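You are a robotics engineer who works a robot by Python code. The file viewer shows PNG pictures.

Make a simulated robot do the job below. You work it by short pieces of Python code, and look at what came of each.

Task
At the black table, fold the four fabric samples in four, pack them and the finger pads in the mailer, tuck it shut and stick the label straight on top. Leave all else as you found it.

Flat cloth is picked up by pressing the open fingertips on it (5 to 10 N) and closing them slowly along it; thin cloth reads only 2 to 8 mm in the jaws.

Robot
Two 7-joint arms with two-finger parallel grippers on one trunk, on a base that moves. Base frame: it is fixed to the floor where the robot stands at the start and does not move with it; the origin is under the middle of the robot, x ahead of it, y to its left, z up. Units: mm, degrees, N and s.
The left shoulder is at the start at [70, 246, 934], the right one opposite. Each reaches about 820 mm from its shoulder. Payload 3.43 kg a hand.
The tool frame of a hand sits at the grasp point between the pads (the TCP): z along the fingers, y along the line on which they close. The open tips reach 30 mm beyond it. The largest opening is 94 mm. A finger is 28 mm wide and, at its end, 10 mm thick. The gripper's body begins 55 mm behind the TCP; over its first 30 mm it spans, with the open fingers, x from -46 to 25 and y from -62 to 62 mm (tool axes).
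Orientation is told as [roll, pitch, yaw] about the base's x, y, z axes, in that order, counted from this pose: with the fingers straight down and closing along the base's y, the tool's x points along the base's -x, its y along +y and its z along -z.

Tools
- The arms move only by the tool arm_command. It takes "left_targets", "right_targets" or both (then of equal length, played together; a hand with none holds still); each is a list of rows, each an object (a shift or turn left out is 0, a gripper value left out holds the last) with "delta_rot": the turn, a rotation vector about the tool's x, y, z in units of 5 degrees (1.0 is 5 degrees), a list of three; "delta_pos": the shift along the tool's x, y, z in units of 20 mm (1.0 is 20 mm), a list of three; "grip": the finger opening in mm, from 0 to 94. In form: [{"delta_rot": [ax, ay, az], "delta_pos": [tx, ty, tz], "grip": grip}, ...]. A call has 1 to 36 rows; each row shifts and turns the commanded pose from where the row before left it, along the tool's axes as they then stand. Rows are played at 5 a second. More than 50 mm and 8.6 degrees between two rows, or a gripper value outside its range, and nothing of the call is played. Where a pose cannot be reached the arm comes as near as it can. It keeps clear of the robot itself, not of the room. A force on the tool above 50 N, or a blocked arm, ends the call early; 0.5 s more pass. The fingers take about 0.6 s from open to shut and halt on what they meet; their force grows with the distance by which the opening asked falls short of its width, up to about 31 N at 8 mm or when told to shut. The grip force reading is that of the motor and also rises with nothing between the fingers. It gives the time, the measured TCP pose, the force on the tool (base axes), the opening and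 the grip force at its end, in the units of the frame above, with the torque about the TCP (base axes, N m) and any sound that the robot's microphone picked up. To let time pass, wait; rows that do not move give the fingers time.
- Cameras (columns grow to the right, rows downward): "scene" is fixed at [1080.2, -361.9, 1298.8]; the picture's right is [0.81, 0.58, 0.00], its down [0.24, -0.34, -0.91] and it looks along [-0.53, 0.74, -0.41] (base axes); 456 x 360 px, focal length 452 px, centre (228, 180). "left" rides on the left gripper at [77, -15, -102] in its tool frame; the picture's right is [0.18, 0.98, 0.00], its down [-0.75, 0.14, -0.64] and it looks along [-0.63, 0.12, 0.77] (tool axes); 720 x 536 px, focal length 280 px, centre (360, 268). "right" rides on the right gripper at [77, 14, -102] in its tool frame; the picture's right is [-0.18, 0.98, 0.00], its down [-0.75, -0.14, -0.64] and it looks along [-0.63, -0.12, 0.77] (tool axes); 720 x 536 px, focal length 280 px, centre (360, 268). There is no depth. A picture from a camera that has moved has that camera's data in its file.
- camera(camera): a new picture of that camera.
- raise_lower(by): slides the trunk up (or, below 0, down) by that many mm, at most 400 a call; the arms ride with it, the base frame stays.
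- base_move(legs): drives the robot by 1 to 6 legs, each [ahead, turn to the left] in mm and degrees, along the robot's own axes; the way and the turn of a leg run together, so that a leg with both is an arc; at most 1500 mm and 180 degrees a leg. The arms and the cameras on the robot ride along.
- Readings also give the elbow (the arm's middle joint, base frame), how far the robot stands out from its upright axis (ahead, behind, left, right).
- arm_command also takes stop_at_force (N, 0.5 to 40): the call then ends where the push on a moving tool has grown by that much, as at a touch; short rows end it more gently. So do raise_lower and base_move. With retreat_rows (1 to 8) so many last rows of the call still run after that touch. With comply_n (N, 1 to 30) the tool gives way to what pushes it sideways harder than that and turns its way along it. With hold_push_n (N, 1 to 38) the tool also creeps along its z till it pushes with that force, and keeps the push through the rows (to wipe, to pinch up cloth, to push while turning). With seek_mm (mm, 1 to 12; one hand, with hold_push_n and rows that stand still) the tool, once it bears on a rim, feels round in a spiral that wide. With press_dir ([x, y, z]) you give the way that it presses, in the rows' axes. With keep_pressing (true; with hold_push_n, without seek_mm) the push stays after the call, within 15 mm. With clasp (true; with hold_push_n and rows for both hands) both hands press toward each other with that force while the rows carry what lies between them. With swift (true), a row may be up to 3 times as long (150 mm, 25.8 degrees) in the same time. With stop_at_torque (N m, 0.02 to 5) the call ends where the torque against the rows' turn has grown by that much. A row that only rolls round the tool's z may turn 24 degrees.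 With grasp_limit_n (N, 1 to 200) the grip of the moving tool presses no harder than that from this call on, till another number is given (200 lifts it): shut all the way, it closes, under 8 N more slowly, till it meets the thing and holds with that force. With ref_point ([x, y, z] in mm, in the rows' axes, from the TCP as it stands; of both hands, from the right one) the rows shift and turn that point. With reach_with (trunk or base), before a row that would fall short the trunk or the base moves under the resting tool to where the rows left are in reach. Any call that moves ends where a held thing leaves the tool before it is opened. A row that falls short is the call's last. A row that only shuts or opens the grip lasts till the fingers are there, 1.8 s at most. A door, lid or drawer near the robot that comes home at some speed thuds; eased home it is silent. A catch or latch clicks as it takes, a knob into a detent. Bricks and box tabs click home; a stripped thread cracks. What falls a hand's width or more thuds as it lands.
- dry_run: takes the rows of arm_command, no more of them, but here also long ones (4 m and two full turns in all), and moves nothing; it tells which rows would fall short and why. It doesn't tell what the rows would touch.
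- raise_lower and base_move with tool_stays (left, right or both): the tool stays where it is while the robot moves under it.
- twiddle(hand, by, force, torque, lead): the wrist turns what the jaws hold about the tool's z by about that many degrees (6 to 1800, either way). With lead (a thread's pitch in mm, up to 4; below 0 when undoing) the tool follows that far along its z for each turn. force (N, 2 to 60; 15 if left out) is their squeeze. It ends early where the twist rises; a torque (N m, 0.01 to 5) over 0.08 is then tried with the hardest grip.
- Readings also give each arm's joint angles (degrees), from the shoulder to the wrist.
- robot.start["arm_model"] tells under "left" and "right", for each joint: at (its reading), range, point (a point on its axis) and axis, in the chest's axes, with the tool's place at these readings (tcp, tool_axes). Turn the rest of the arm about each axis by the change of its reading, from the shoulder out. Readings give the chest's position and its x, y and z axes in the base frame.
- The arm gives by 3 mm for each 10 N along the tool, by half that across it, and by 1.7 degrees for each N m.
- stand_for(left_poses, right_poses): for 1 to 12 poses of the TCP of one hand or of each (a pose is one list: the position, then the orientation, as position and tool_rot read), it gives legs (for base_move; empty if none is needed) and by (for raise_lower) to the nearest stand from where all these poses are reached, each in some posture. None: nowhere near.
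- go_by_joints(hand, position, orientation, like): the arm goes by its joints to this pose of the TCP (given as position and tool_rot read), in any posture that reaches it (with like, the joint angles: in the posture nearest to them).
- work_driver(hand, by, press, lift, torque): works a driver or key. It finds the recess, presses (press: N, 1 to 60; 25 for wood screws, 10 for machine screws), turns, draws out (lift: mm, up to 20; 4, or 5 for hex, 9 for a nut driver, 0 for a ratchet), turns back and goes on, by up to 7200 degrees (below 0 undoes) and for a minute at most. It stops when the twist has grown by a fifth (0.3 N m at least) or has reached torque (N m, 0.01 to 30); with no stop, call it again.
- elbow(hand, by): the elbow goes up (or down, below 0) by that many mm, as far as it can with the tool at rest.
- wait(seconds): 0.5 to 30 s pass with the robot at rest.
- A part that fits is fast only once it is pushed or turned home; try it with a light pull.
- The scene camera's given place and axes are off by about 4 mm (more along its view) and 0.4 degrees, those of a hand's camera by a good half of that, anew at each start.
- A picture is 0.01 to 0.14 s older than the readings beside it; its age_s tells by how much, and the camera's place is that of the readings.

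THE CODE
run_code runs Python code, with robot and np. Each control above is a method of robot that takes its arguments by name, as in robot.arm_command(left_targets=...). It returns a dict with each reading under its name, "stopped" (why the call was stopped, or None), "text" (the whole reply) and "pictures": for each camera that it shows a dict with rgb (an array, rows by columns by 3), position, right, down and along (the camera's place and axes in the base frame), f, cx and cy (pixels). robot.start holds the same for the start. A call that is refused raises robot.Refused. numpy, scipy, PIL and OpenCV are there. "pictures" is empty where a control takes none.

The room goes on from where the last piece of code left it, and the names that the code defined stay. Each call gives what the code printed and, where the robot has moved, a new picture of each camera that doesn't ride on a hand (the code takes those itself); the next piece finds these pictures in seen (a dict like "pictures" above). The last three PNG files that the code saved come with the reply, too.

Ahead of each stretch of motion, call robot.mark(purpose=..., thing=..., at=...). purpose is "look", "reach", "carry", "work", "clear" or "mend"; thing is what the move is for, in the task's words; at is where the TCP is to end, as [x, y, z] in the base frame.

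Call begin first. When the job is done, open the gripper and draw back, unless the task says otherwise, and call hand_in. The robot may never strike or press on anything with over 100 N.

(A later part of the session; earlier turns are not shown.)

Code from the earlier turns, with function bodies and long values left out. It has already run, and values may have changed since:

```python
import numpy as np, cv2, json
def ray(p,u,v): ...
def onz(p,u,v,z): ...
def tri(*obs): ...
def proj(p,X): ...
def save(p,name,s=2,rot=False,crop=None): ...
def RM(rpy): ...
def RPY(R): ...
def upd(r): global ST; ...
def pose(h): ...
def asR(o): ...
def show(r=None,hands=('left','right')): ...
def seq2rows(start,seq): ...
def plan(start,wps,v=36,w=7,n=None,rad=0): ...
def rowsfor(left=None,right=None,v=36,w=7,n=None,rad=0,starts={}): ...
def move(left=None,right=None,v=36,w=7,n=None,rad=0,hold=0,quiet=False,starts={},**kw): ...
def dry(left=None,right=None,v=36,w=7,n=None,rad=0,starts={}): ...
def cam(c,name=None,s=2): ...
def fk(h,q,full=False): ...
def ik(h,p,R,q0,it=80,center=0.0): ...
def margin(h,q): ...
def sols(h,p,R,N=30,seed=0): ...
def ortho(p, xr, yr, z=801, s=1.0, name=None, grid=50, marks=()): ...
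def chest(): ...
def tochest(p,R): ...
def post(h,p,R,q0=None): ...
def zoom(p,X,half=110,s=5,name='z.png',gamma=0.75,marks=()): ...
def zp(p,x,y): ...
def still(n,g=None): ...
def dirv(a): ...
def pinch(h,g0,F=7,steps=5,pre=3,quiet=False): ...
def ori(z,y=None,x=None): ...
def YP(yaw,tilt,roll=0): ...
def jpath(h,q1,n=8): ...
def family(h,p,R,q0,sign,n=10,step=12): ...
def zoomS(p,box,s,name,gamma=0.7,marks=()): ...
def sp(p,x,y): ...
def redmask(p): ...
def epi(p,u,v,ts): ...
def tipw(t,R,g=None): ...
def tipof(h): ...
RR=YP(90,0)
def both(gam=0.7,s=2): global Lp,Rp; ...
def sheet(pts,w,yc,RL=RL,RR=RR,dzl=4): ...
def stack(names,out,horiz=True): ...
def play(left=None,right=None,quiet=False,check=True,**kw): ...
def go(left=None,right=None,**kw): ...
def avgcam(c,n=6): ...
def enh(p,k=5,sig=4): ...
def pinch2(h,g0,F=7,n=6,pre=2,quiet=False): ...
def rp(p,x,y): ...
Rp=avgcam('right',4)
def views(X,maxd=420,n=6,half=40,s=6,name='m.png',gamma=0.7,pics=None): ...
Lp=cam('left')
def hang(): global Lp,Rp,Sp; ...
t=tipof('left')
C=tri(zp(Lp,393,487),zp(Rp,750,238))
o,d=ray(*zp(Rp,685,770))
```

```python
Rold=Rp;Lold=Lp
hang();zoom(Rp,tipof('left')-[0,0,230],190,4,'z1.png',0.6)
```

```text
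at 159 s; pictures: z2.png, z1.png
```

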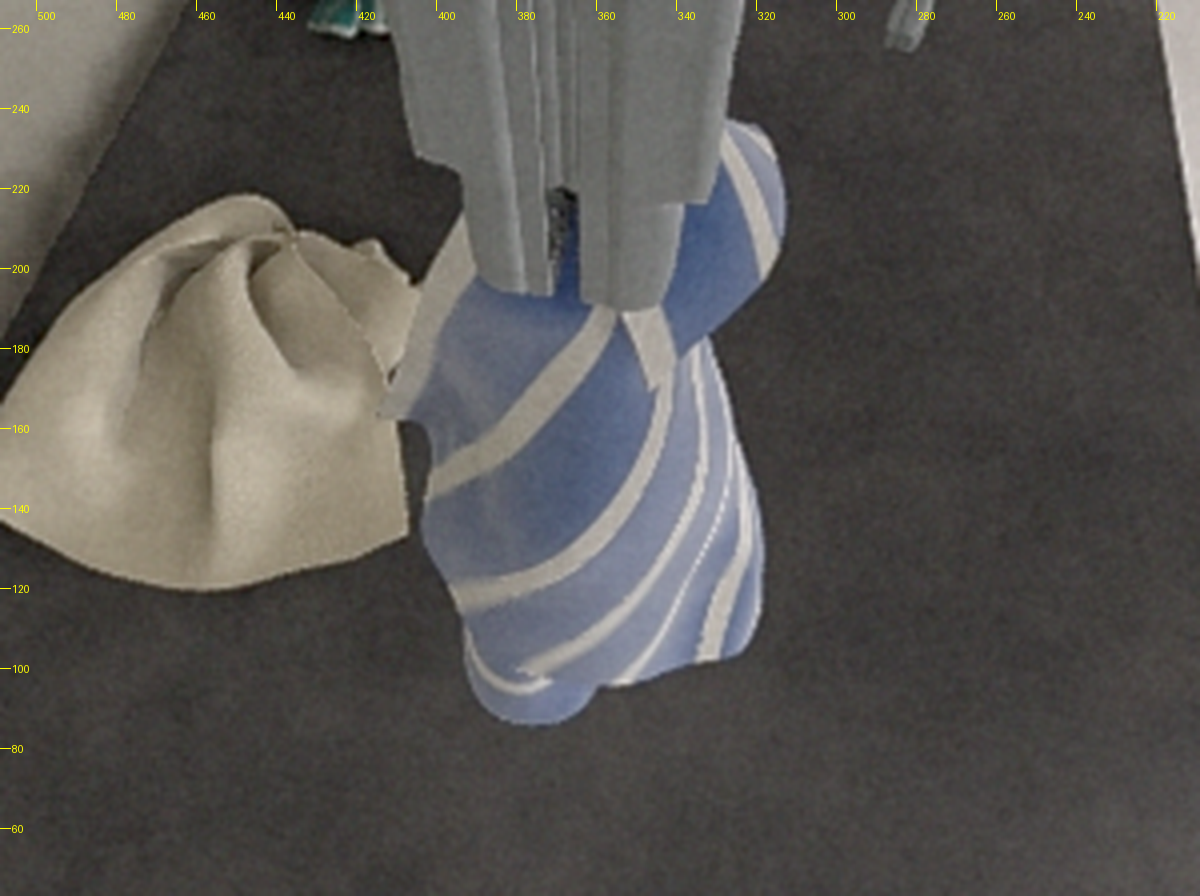

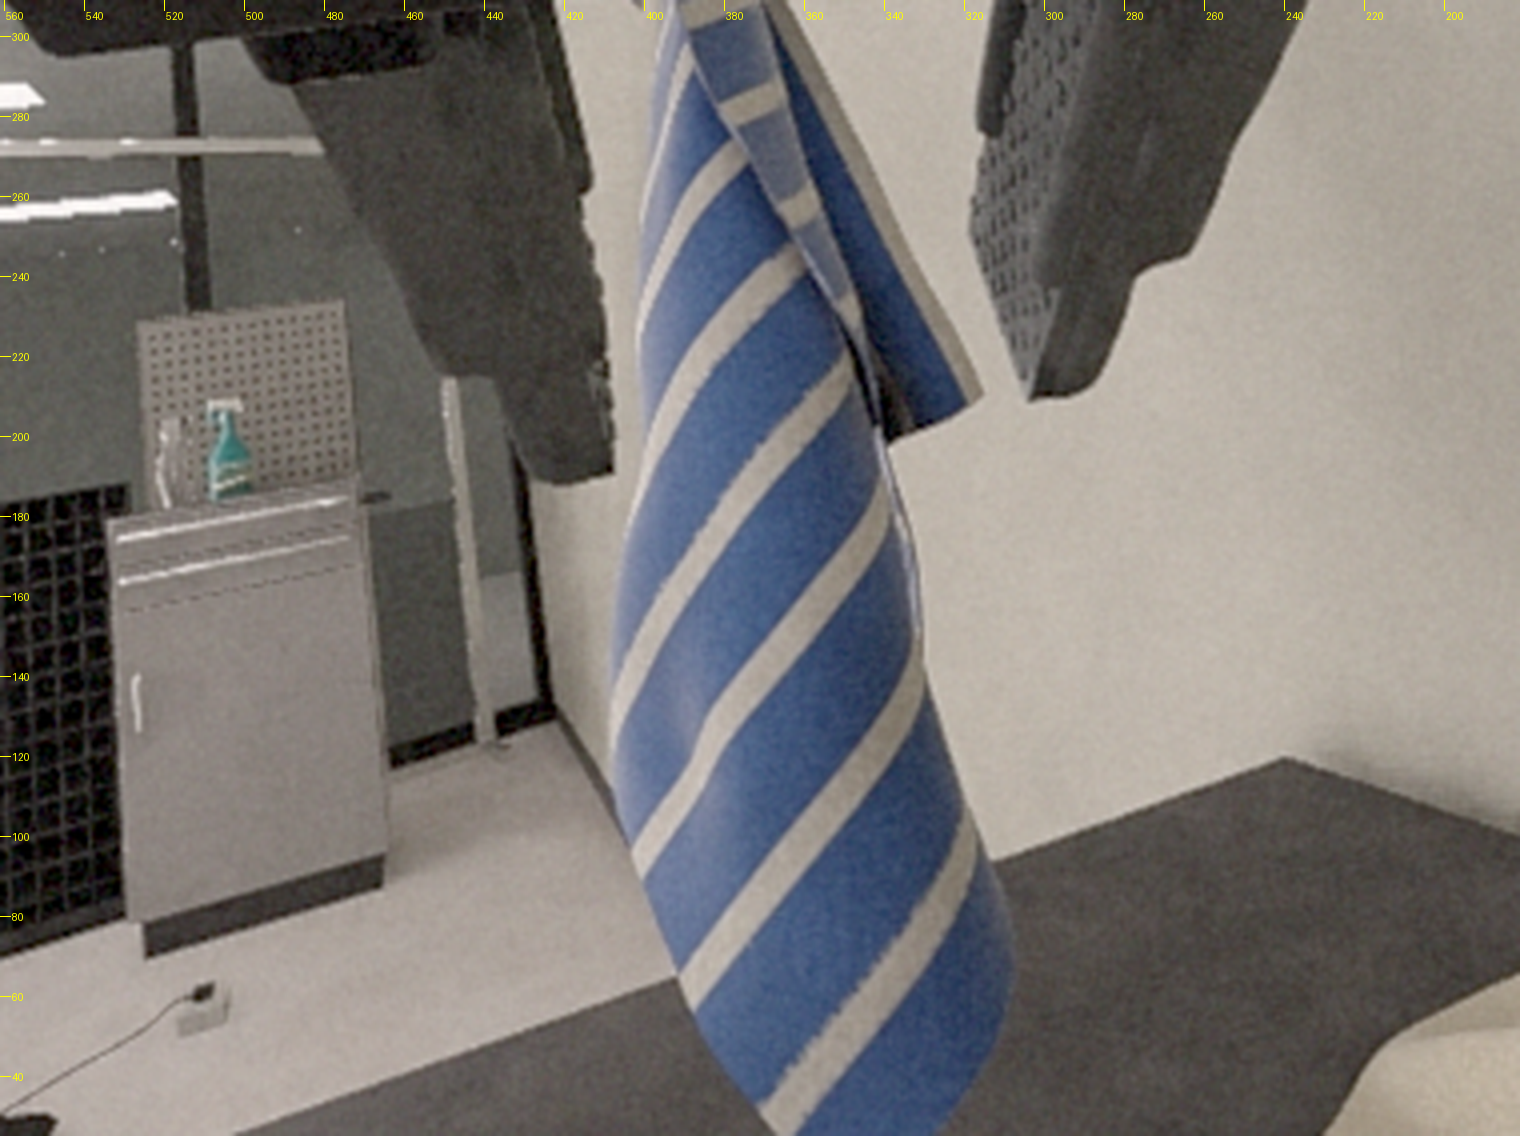

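```python
t=tipof('left')
C=tri(zp(Lp,378,415),zp(Rp,983,400));print(C,np.linalg.norm(C[0]-t))
print(tri(zp(Lp,432,485),zp(Rp,900,432)))
RLb=YP(-185,0)
lw=[([895,930,1240],YP(-190,0)),tipw([930,840,1120],RLb),tipw([710,840,870],RLb),tipw([800,840,910],RLb),tipw([910,840,812],RLb)]
dry(left=lw,v=30)
```

```text
(array([ 970.7,  903.5, 1018. ]), [0.1, 0.1]) 206.87125304910901
(array([ 949.8,  918.4, 1012.8]), [1.1, 1.1])
every row is in reach
at 159 s; pictures: scene
```

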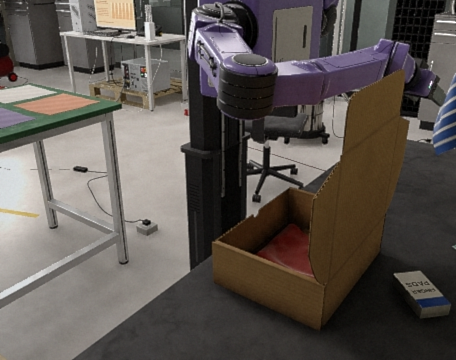

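```python
robot.mark(purpose='reach',thing='second corner of the blue fabric sample',at=[890,840,1040])
go(left=[([900,926,1241],YP(-165,0))],right=[([862,755,1058],YP(70,72),50)],w=5.5,v=10,hold=2)
upd(robot.wait(seconds=1))
```

```text
t 163.2 stopped: None base [397.2, 677.9, -0.1] chest [397.0, 679.1, 1183.4]
  left [899.9, 925.6, 1241.6] [-0.2, 0.0, -164.8] F [-0.1, -0.1, -0.2] T [0.02, -0.01, 0.04] w 2.0 gf 28.0 J [166.3, 2.1, 1.6, 85.9, 26.7, -96.7, -133.7] el [565.0, 934.0, 1458.0]
  right [862.3, 755.1, 1057.8] [-0.2, -72.0, 70.1] F [-0.7, 0.7, -1.0] T [0.09, -0.1, -0.1] w 50.3 gf 0.0 J [68.1, 39.8, 100.6, 118.0, -113.7, -26.9, 21.5] el [690.0, 268.0, 1099.0]
  >> left joints allow a turn about the tool's z of: [120.0, -110.0]
  >> right joints allow a turn about the tool's z of: [170.0, -250.0]
at 165 s; pictures: scene
```

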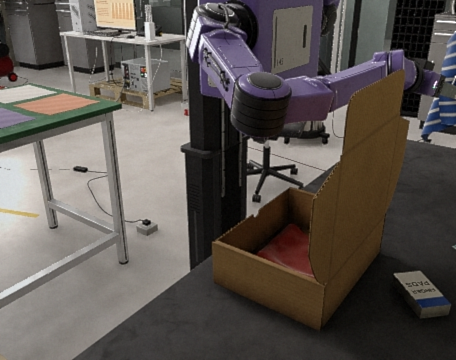

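```python
hang();zoom(Rp,tipof('left')-[0,60,200],150,4,'z1.png',0.6)
```

```text
at 166 s; pictures: z2.png, z1.png
```

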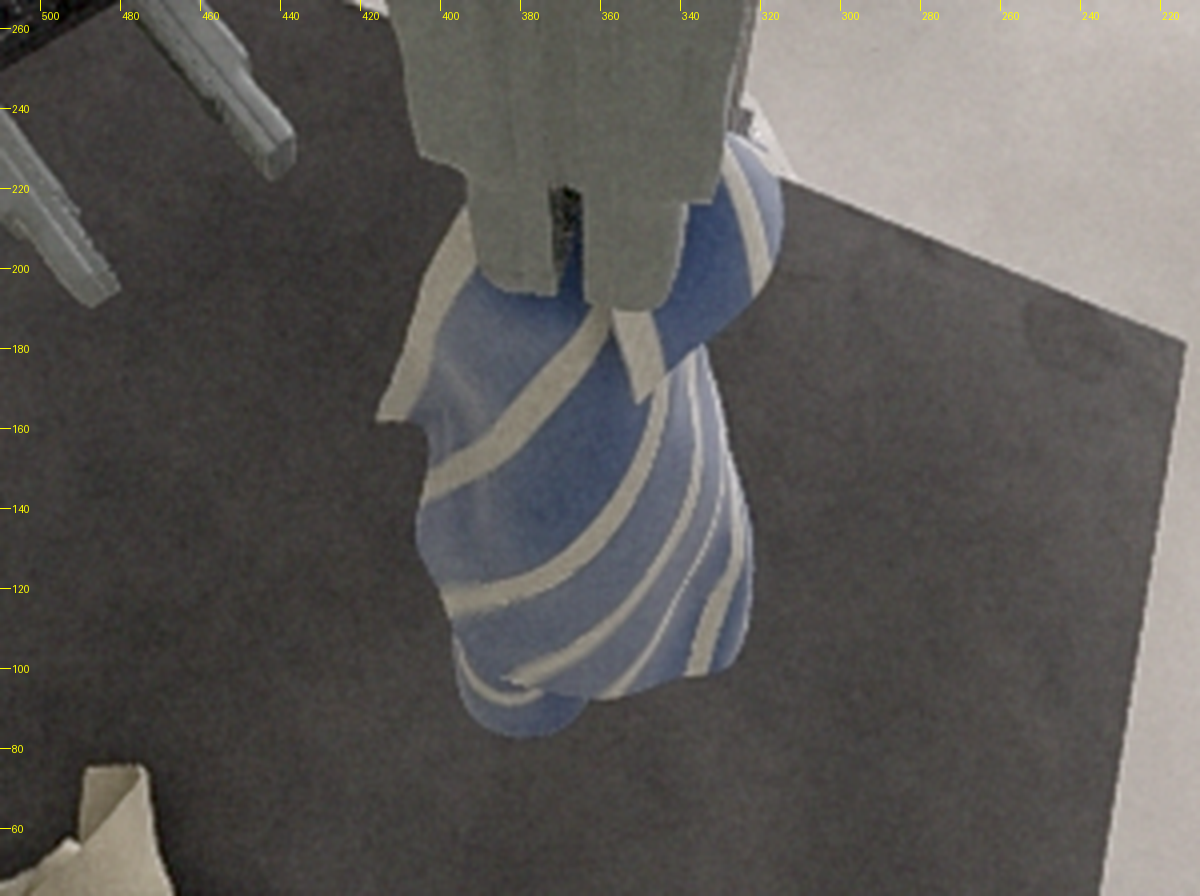

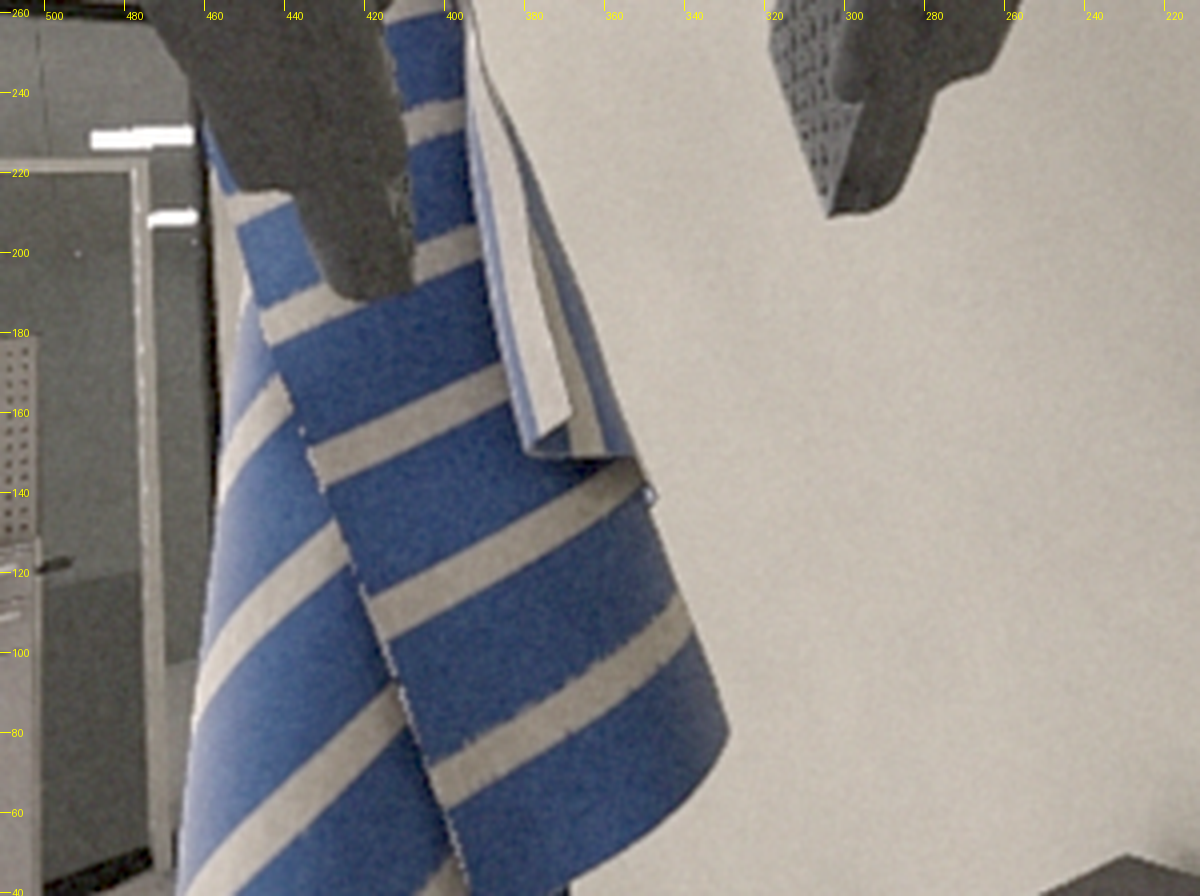

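```python
C=tri(zp(Lp,377,420),zp(Rp,572,417));print(C)
F2=tri(zp(Lp,428,432),zp(Rp,525,452));print(F2)
d=F2[0]-C[0];print(np.degrees(np.arctan2(d[1],d[0])))
Rg=YP(75,74);g=C[0]+19*dirv(78)+[0,0,12]-30*Rg[:,2];print(g)
robot.mark(purpose='reach',thing='second corner of the blue fabric sample',at=list(map(float,g)))
go(right=[(g-45*Rg[:,2],Rg,40),(g,Rg,40)],v=16,rad=15,hold=1)
Cb=C[0]
Rp=cam('right');Lp=cam('left');zoom(Rp,Cb,130,4,'z1.png',0.6,marks=[Cb]);zoom(Lp,Cb,100,5,'z2.png',0.7,marks=[Cb])
```

```text
(array([ 893.8,  853.7, 1017.8]), [3.0, 3.0])
(array([ 888.8,  867.3, 1013.1]), [3.3, 3.3])
110.01347279415901
[ 890.3  844.4 1038. ]
t 168.2 stopped: None base [397.2, 677.9, -0.1] chest [396.9, 678.8, 1183.5]
  right [890.1, 844.0, 1038.1] [0.8, -74.1, 74.0] F [-0.7, 1.1, -0.8] T [0.06, -0.08, -0.11] w 40.5 gf 0.0 J [70.9, 21.7, 95.4, 98.4, -104.4, -19.3, 6.6] el [730.0, 351.0, 1095.0]
  >> right joints allow a turn about the tool's z of: [180.0, -240.0]
at 169 s; pictures: scene, z1.png, z2.png
```

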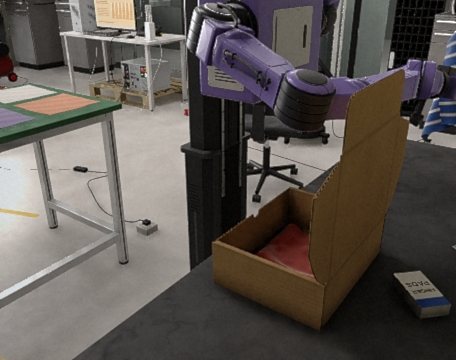

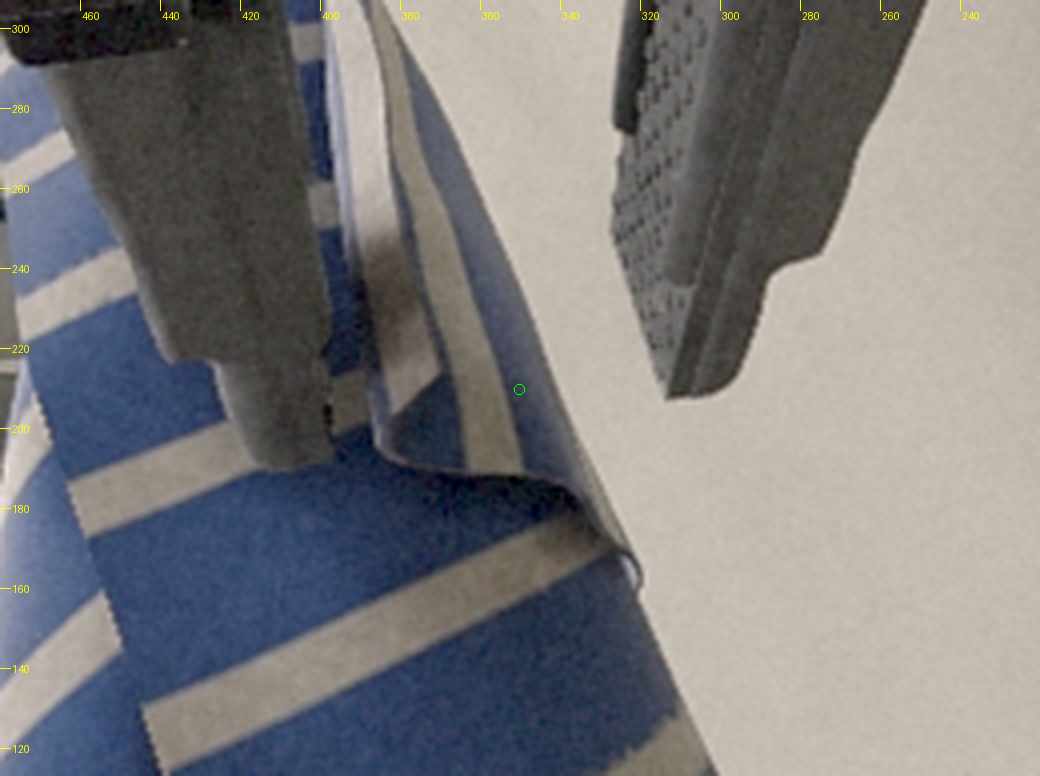

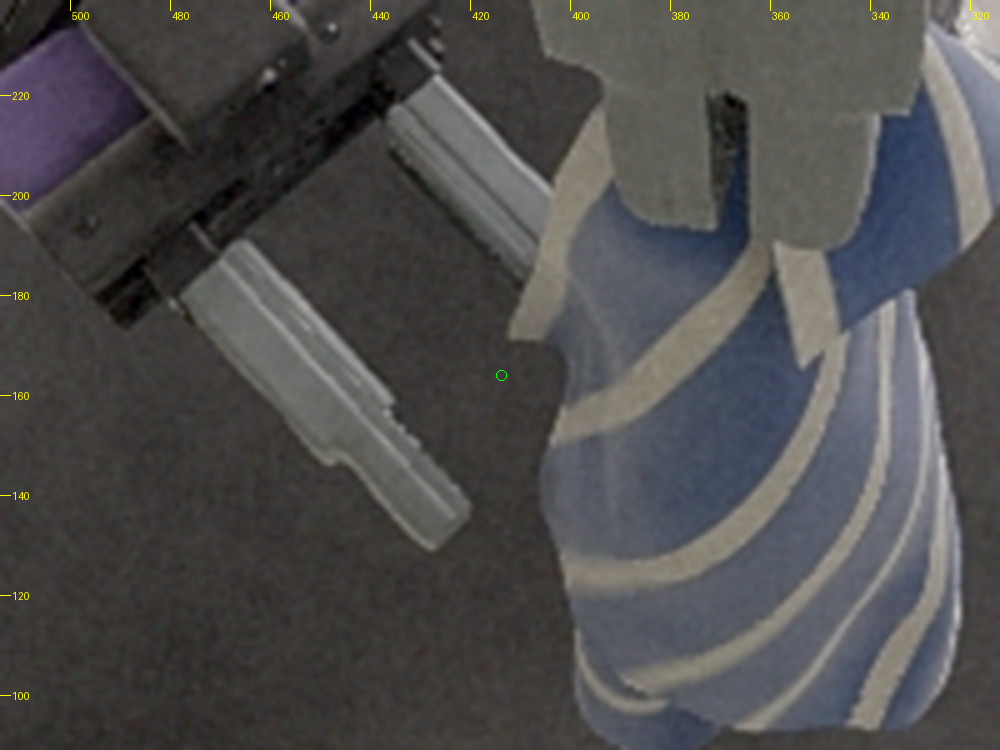

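```python
robot.mark(purpose='work',thing='pinch the second corner of the blue fabric sample',at=list(map(float,g)))
r=upd(robot.arm_command(right_targets=[dict(delta_pos=[0,0,0],grip=0)]));show(r,['right'])
Rp=cam('right');Lp=cam('left');zoom(Rp,Cb,130,4,'z1.png',0.6,marks=[Cb]);zoom(Lp,Cb,100,5,'z2.png',0.7,marks=[Cb])
print(np.linalg.norm(tipof('left')-tipof('right')))
```

```text
t 169.6 stopped: None base [397.2, 677.9, -0.1] chest [397.0, 679.1, 1183.5]
  right [890.1, 844.4, 1037.9] [1.0, -74.1, 73.9] F [-0.9, 0.8, -0.6] T [0.03, -0.08, -0.11] w 2.0 gf 31.2 J [70.9, 21.7, 95.5, 98.3, -104.4, -19.3, 6.6] el [730.0, 351.0, 1095.0]
  >> right joints allow a turn about the tool's z of: [180.0, -240.0]
189.71399441204338
at 171 s; pictures: scene, z1.png, z2.png
```

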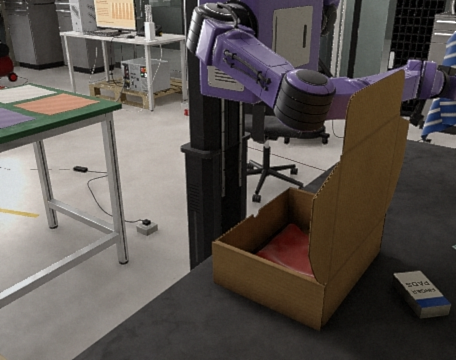

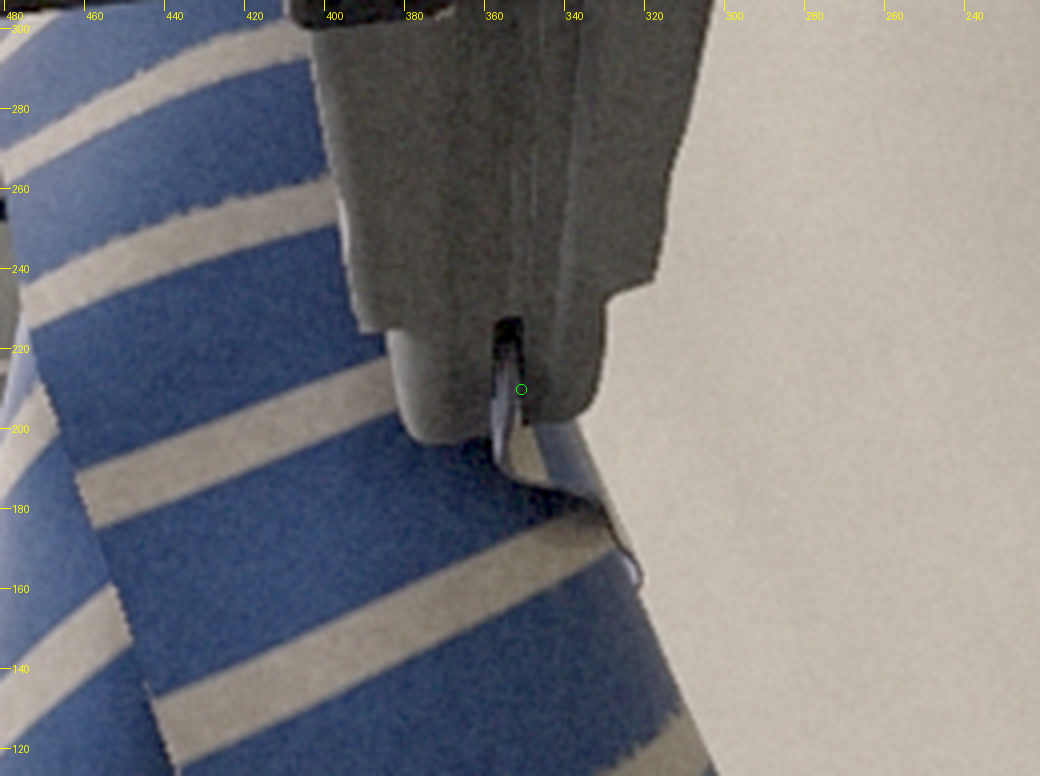

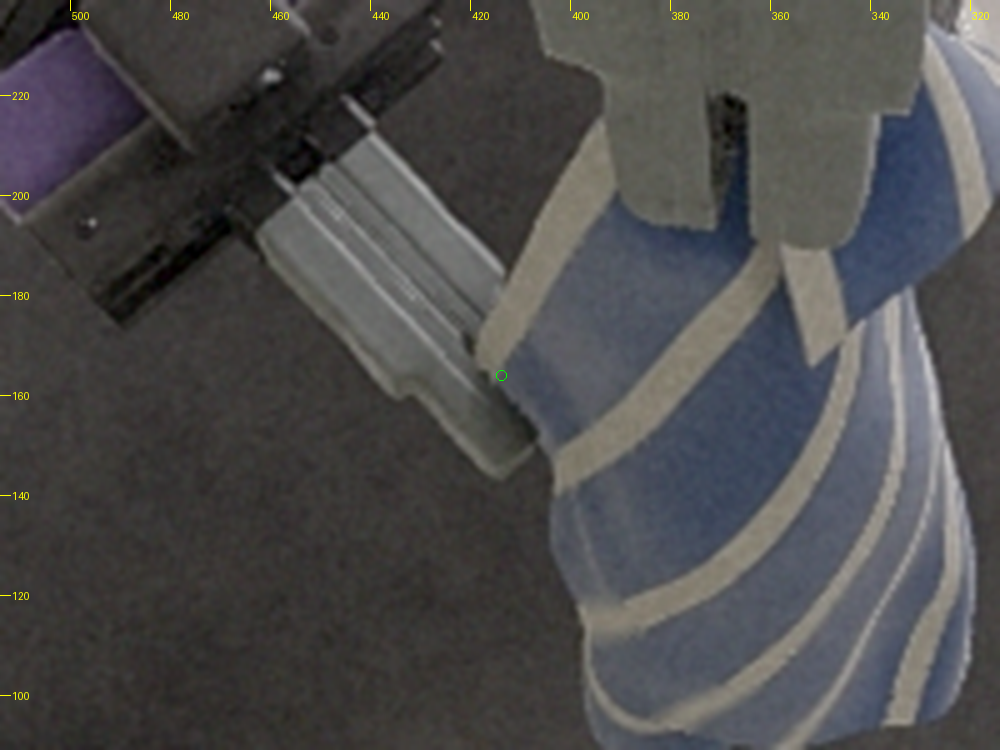

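```python
YC=742;RLb=YP(-180,0)
lw=[tipw([905,895,1190],YP(-172,0)),tipw([930,YC+95,1135],RLb)]
rw=[tipw([905,760,1085],YP(82,40)),tipw([930,YC-95,1135],RR)]
a=plan(pose('left'),lw,22,6,15,40);b=plan(pose('right'),rw,22,6,15,40)
print([round(np.linalg.norm((x[0]+30*x[1][:,2])-(y[0]+30*y[1][:,2]))) for x,y in zip(a,b)])
robot.mark(purpose='work',thing='spread the blue fabric sample between both hands',at=[930,YC-95,1165])
go(left=lw,right=rw,n=15,rad=40,hold=2)
both()
```

```text
[181, 173, 166, 160, 157, 154, 154, 154, 156, 159, 163, 168, 175, 182, 190]
t 174.6 stopped: None base [397.2, 677.9, -0.1] chest [397.1, 678.9, 1183.8]
  left [929.8, 836.7, 1165.4] [0.1, -0.1, 180.0] F [0.2, 0.2, 0.1] T [-0.03, 0.03, 0.04] w 2.0 gf 28.9 J [156.3, -3.0, 10.8, 85.2, 22.7, -84.3, -143.8] el [611.0, 904.0, 1437.0]
  right [930.3, 647.0, 1165.5] [-0.3, 0.0, 90.1] F [0.0, 0.5, 0.0] T [-0.06, 0.0, -0.03] w 2.0 gf 30.3 J [116.3, 14.9, 81.4, 72.5, -25.6, -118.3, 6.6] el [725.0, 385.0, 1307.0]
  >> left joints allow a turn about the tool's z of: [120.0, -80.0]
  >> right joints allow a turn about the tool's z of: [210.0, -210.0]
at 176 s; pictures: scene, l.png, r.png
```

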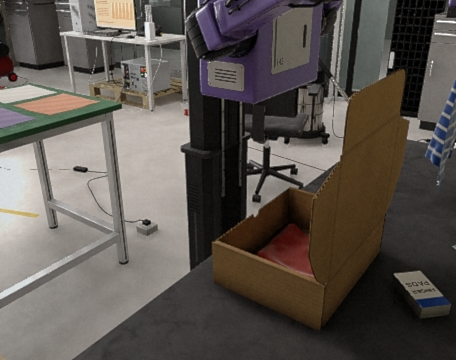

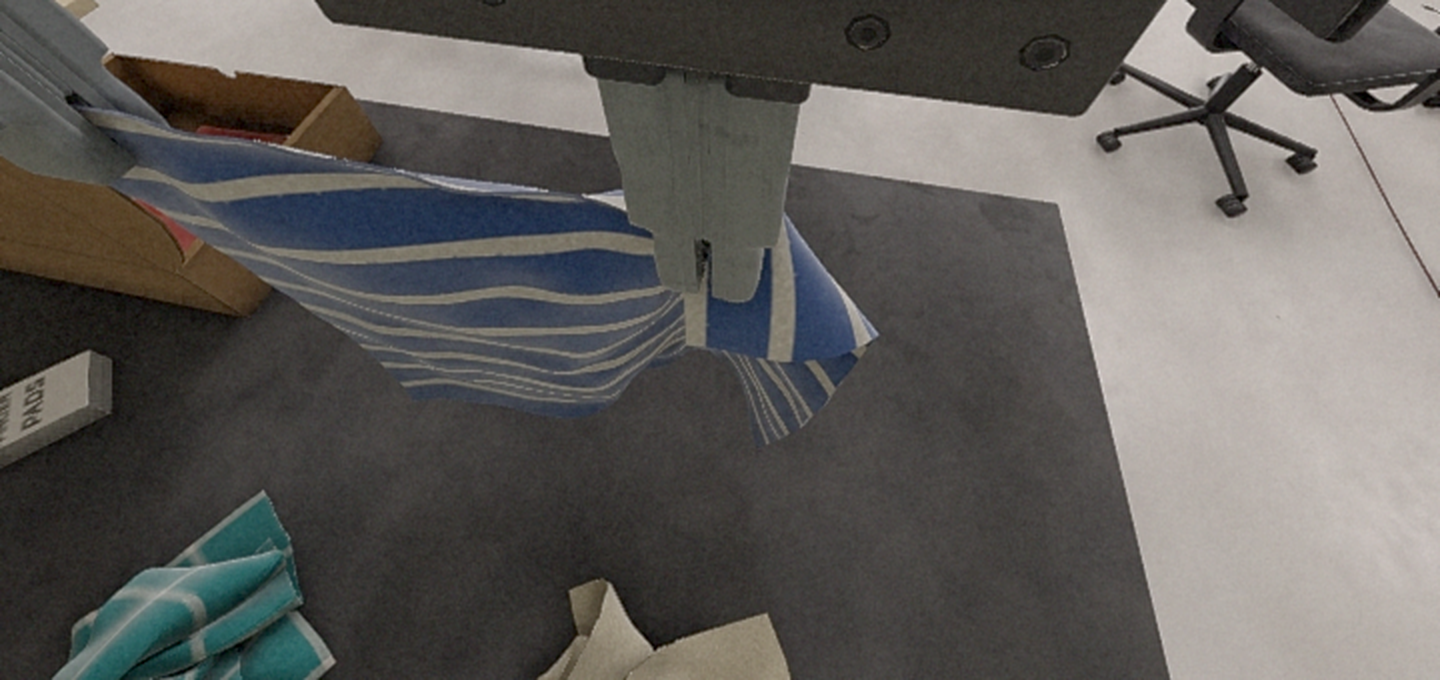

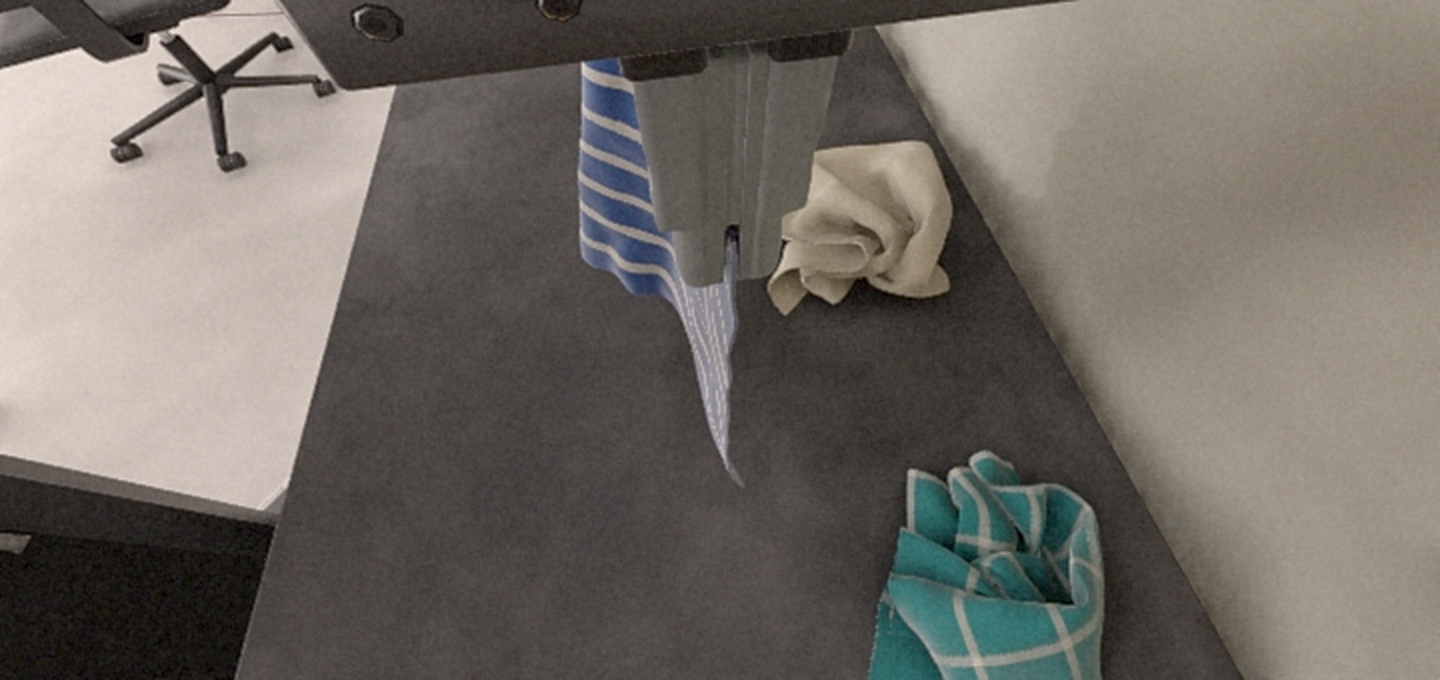

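```python
robot.mark(purpose='mend',thing='take the true corner of the blue fabric sample',at=[890,900,1000])
lw=[tipw([905,840,1130],YP(-165,10)),tipw([890,815,1085],YP(-140,30))]
rw=[tipw([905,680,1200],RR),tipw([890,700,1228],RR)]
a=plan(pose('left'),lw,22,6,9,30);b=plan(pose('right'),rw,22,6,9,30)
print([round(np.linalg.norm((x[0]+30*x[1][:,2])-(y[0]+30*y[1][:,2]))) for x,y in zip(a,b)])
a+=[(a[-1][0],a[-1][1],40)]
a+=plan(a[-1][:2],[([895,880,1090],YP(-125,40),44),([885,930,1030],YP(-95,62),44)],v=24,w=7,rad=25)
b+=[(b[-1][0],b[-1][1],None)]*(len(a)-len(b))
play(a,b)
upd(robot.wait(seconds=1.5))
```

```text
[186, 183, 180, 177, 174, 174, 175, 178, 184]
t 181.3 stopped: None base [397.3, 677.9, -0.1] chest [396.9, 679.0, 1183.2]
  left [885.5, 930.4, 1029.6] [0.4, -62.2, -95.3] F [0.4, -1.7, 2.8] T [0.46, -0.07, 0.03] w 43.9 gf 0.0 J [138.1, 29.7, -5.2, 94.2, 63.9, -89.1, -110.7] el [658.0, 1070.0, 1350.0]
  right [890.3, 700.2, 1258.3] [0.1, 0.3, 90.0] F [0.3, 0.1, -0.3] T [-0.03, 0.03, -0.02] w 2.0 gf 30.5 J [127.7, 3.9, 80.8, 61.0, -7.3, -129.4, 14.4] el [699.0, 441.0, 1357.0]
  >> left joints allow a turn about the tool's z of: [90.0, -280.0]
  >> right joints allow a turn about the tool's z of: [190.0, -220.0]
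at 184 s; pictures: scene
```

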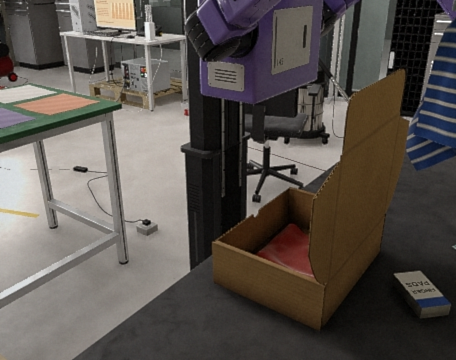

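```python
def hangR():
    global Lp,Rp,Sp
    t=tipof('right');Lp=cam('left');Rp=cam('right');Sp=cam('scene')
    zoom(Lp,t-[0,0,260],190,4,'z1.png',0.6);zoom(Rp,t-[0,0,110],150,4,'z2.png',0.7);zoomS(Sp,(386,30,456,200),6,'z3.png')
hangR()
```

```text
at 185 s; pictures: z1.png, z2.png, z3.png
```

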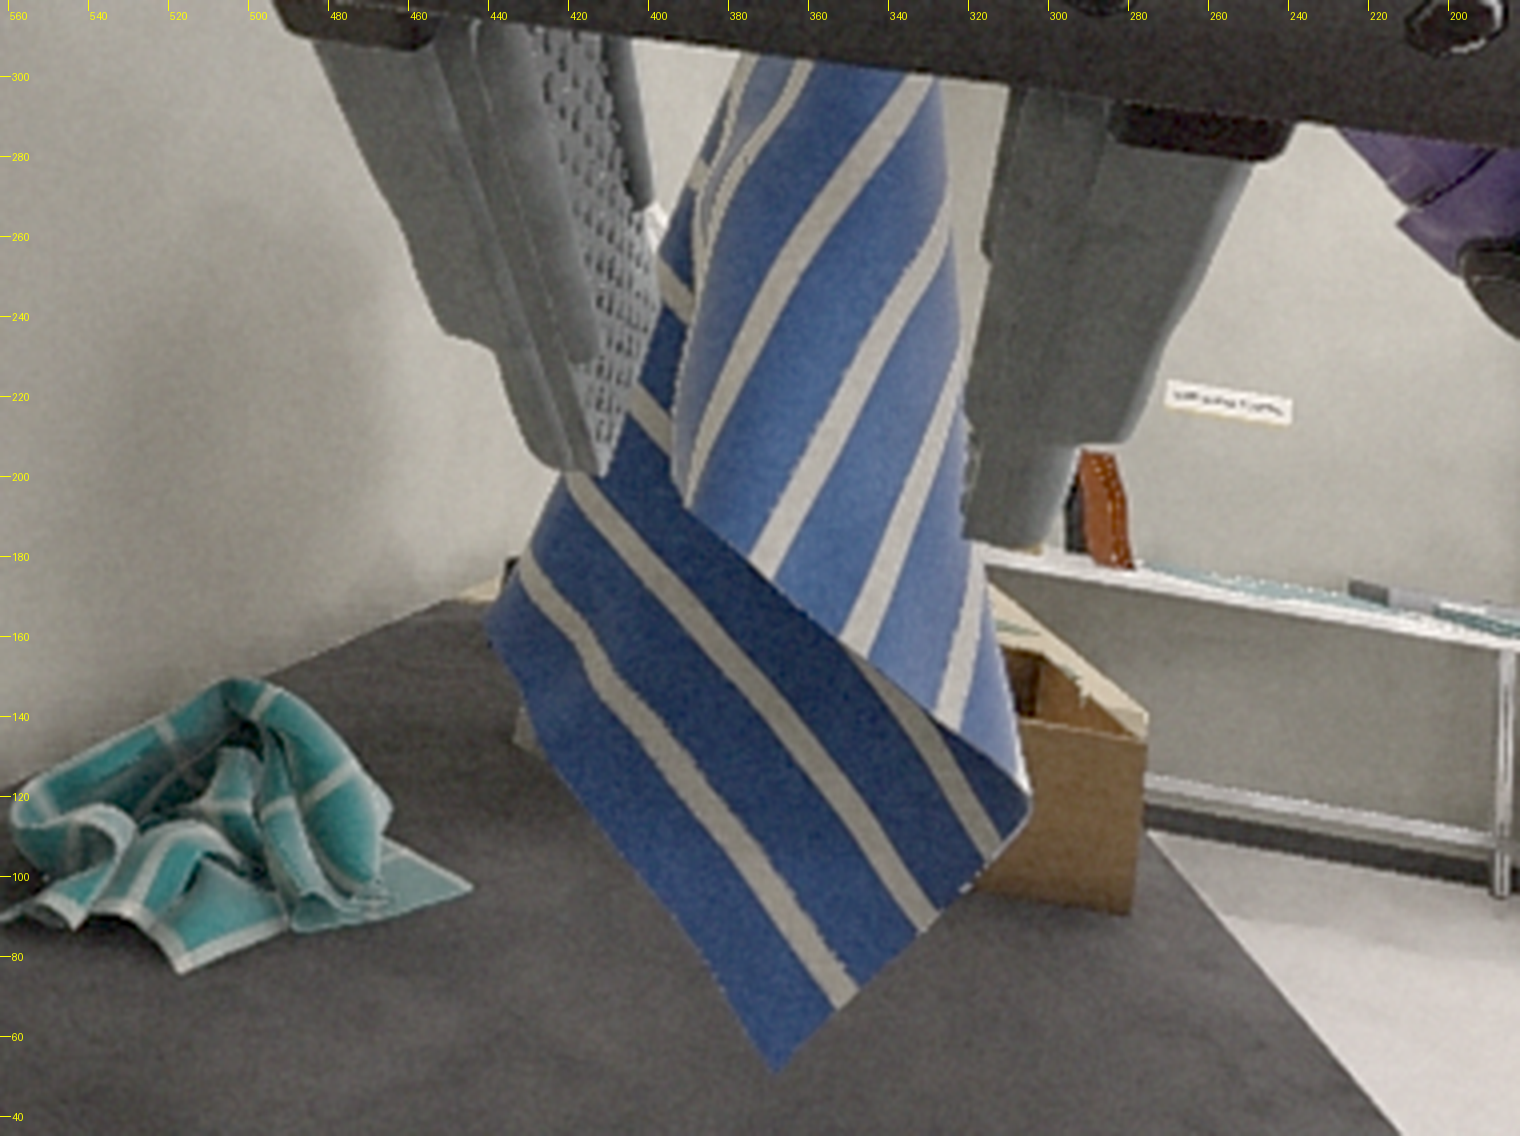

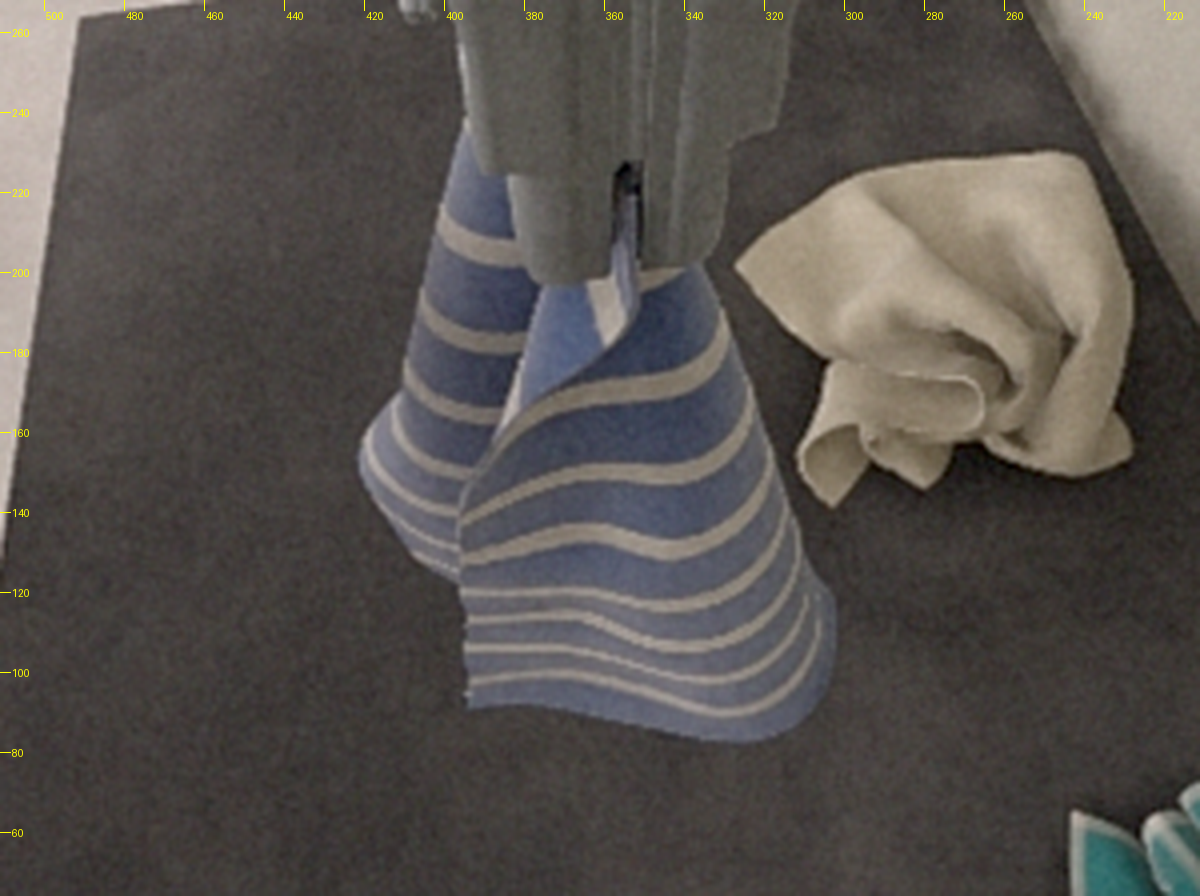

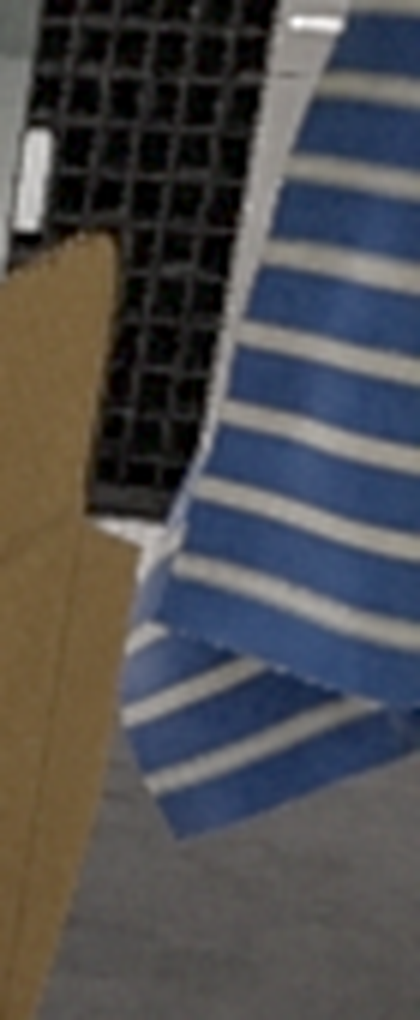

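```python
t=tipof('right');print(t)
C=tri(zp(Rp,467,710),sp(Sp,152,617));print(C,np.linalg.norm(C[0]-t))
print(onz(*zp(Rp,540,703),C[0][2]),onz(*zp(Rp,740,742),C[0][2]-5))
print('bottom',tri(zp(Lp,777,1072),sp(Sp,180,840)))
```

```text
[ 890.2  700.1 1228.3]
(array([846.2, 680.1, 971.5]), [0.2, 0.2]) 261.26904913903473
[867.5 677.9 971.5] [923.9 658.  966.5]
bottom (array([861.7, 745.7, 858.6]), [3.9, 3.9])
at 185 s; pictures: none, as the robot has not moved
```

```python
Cp=np.array([853,731,971.]);Rg=YP(-70,72)
pre=Cp+[0,0,12]+dirv(110)*75-30*Rg[:,2]
robot.mark(purpose='reach',thing='second corner of the blue fabric sample',at=list(map(float,Cp+[0,10,20])))
go(left=[(pre,Rg,34)],right=[tipw(t,YP(25,0))],w=5.5,v=14,hold=2)
upd(robot.wait(seconds=1))
```

```text
t 188.4 stopped: None base [397.2, 677.9, -0.1] chest [397.1, 679.3, 1182.9]
  left [817.8, 828.3, 992.3] [-0.3, -72.1, -69.6] F [1.8, -1.1, 2.7] T [0.35, 0.18, -0.05] w 34.0 gf 0.0 J [142.4, 40.4, -2.0, 129.0, 86.6, -51.7, -153.4] el [627.0, 1112.0, 1339.0]
  right [889.8, 700.8, 1257.7] [0.1, -0.2, 25.0] F [0.2, 0.0, -0.5] T [-0.01, 0.01, 0.05] w 2.0 gf 31.7 J [138.6, 0.7, 62.8, 61.7, 2.9, -117.3, 65.4] el [667.0, 454.0, 1392.0]
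  >> left joints allow a turn about the tool's z of: [20.0, -320.0]
  >> right joints allow a turn about the tool's z of: [130.0, -280.0]
at 190 s; pictures: scene
```

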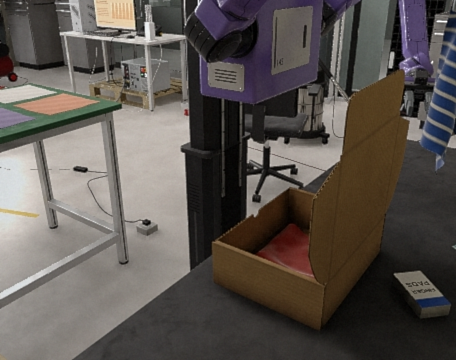

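```python
hangR();zoom(Lp,Cp,150,4,'z1.png',0.6,marks=[Cp]);zoom(Rp,Cp,130,4,'z2.png',0.7,marks=[Cp])
```

```text
at 191 s; pictures: z3.png, z1.png, z2.png
```

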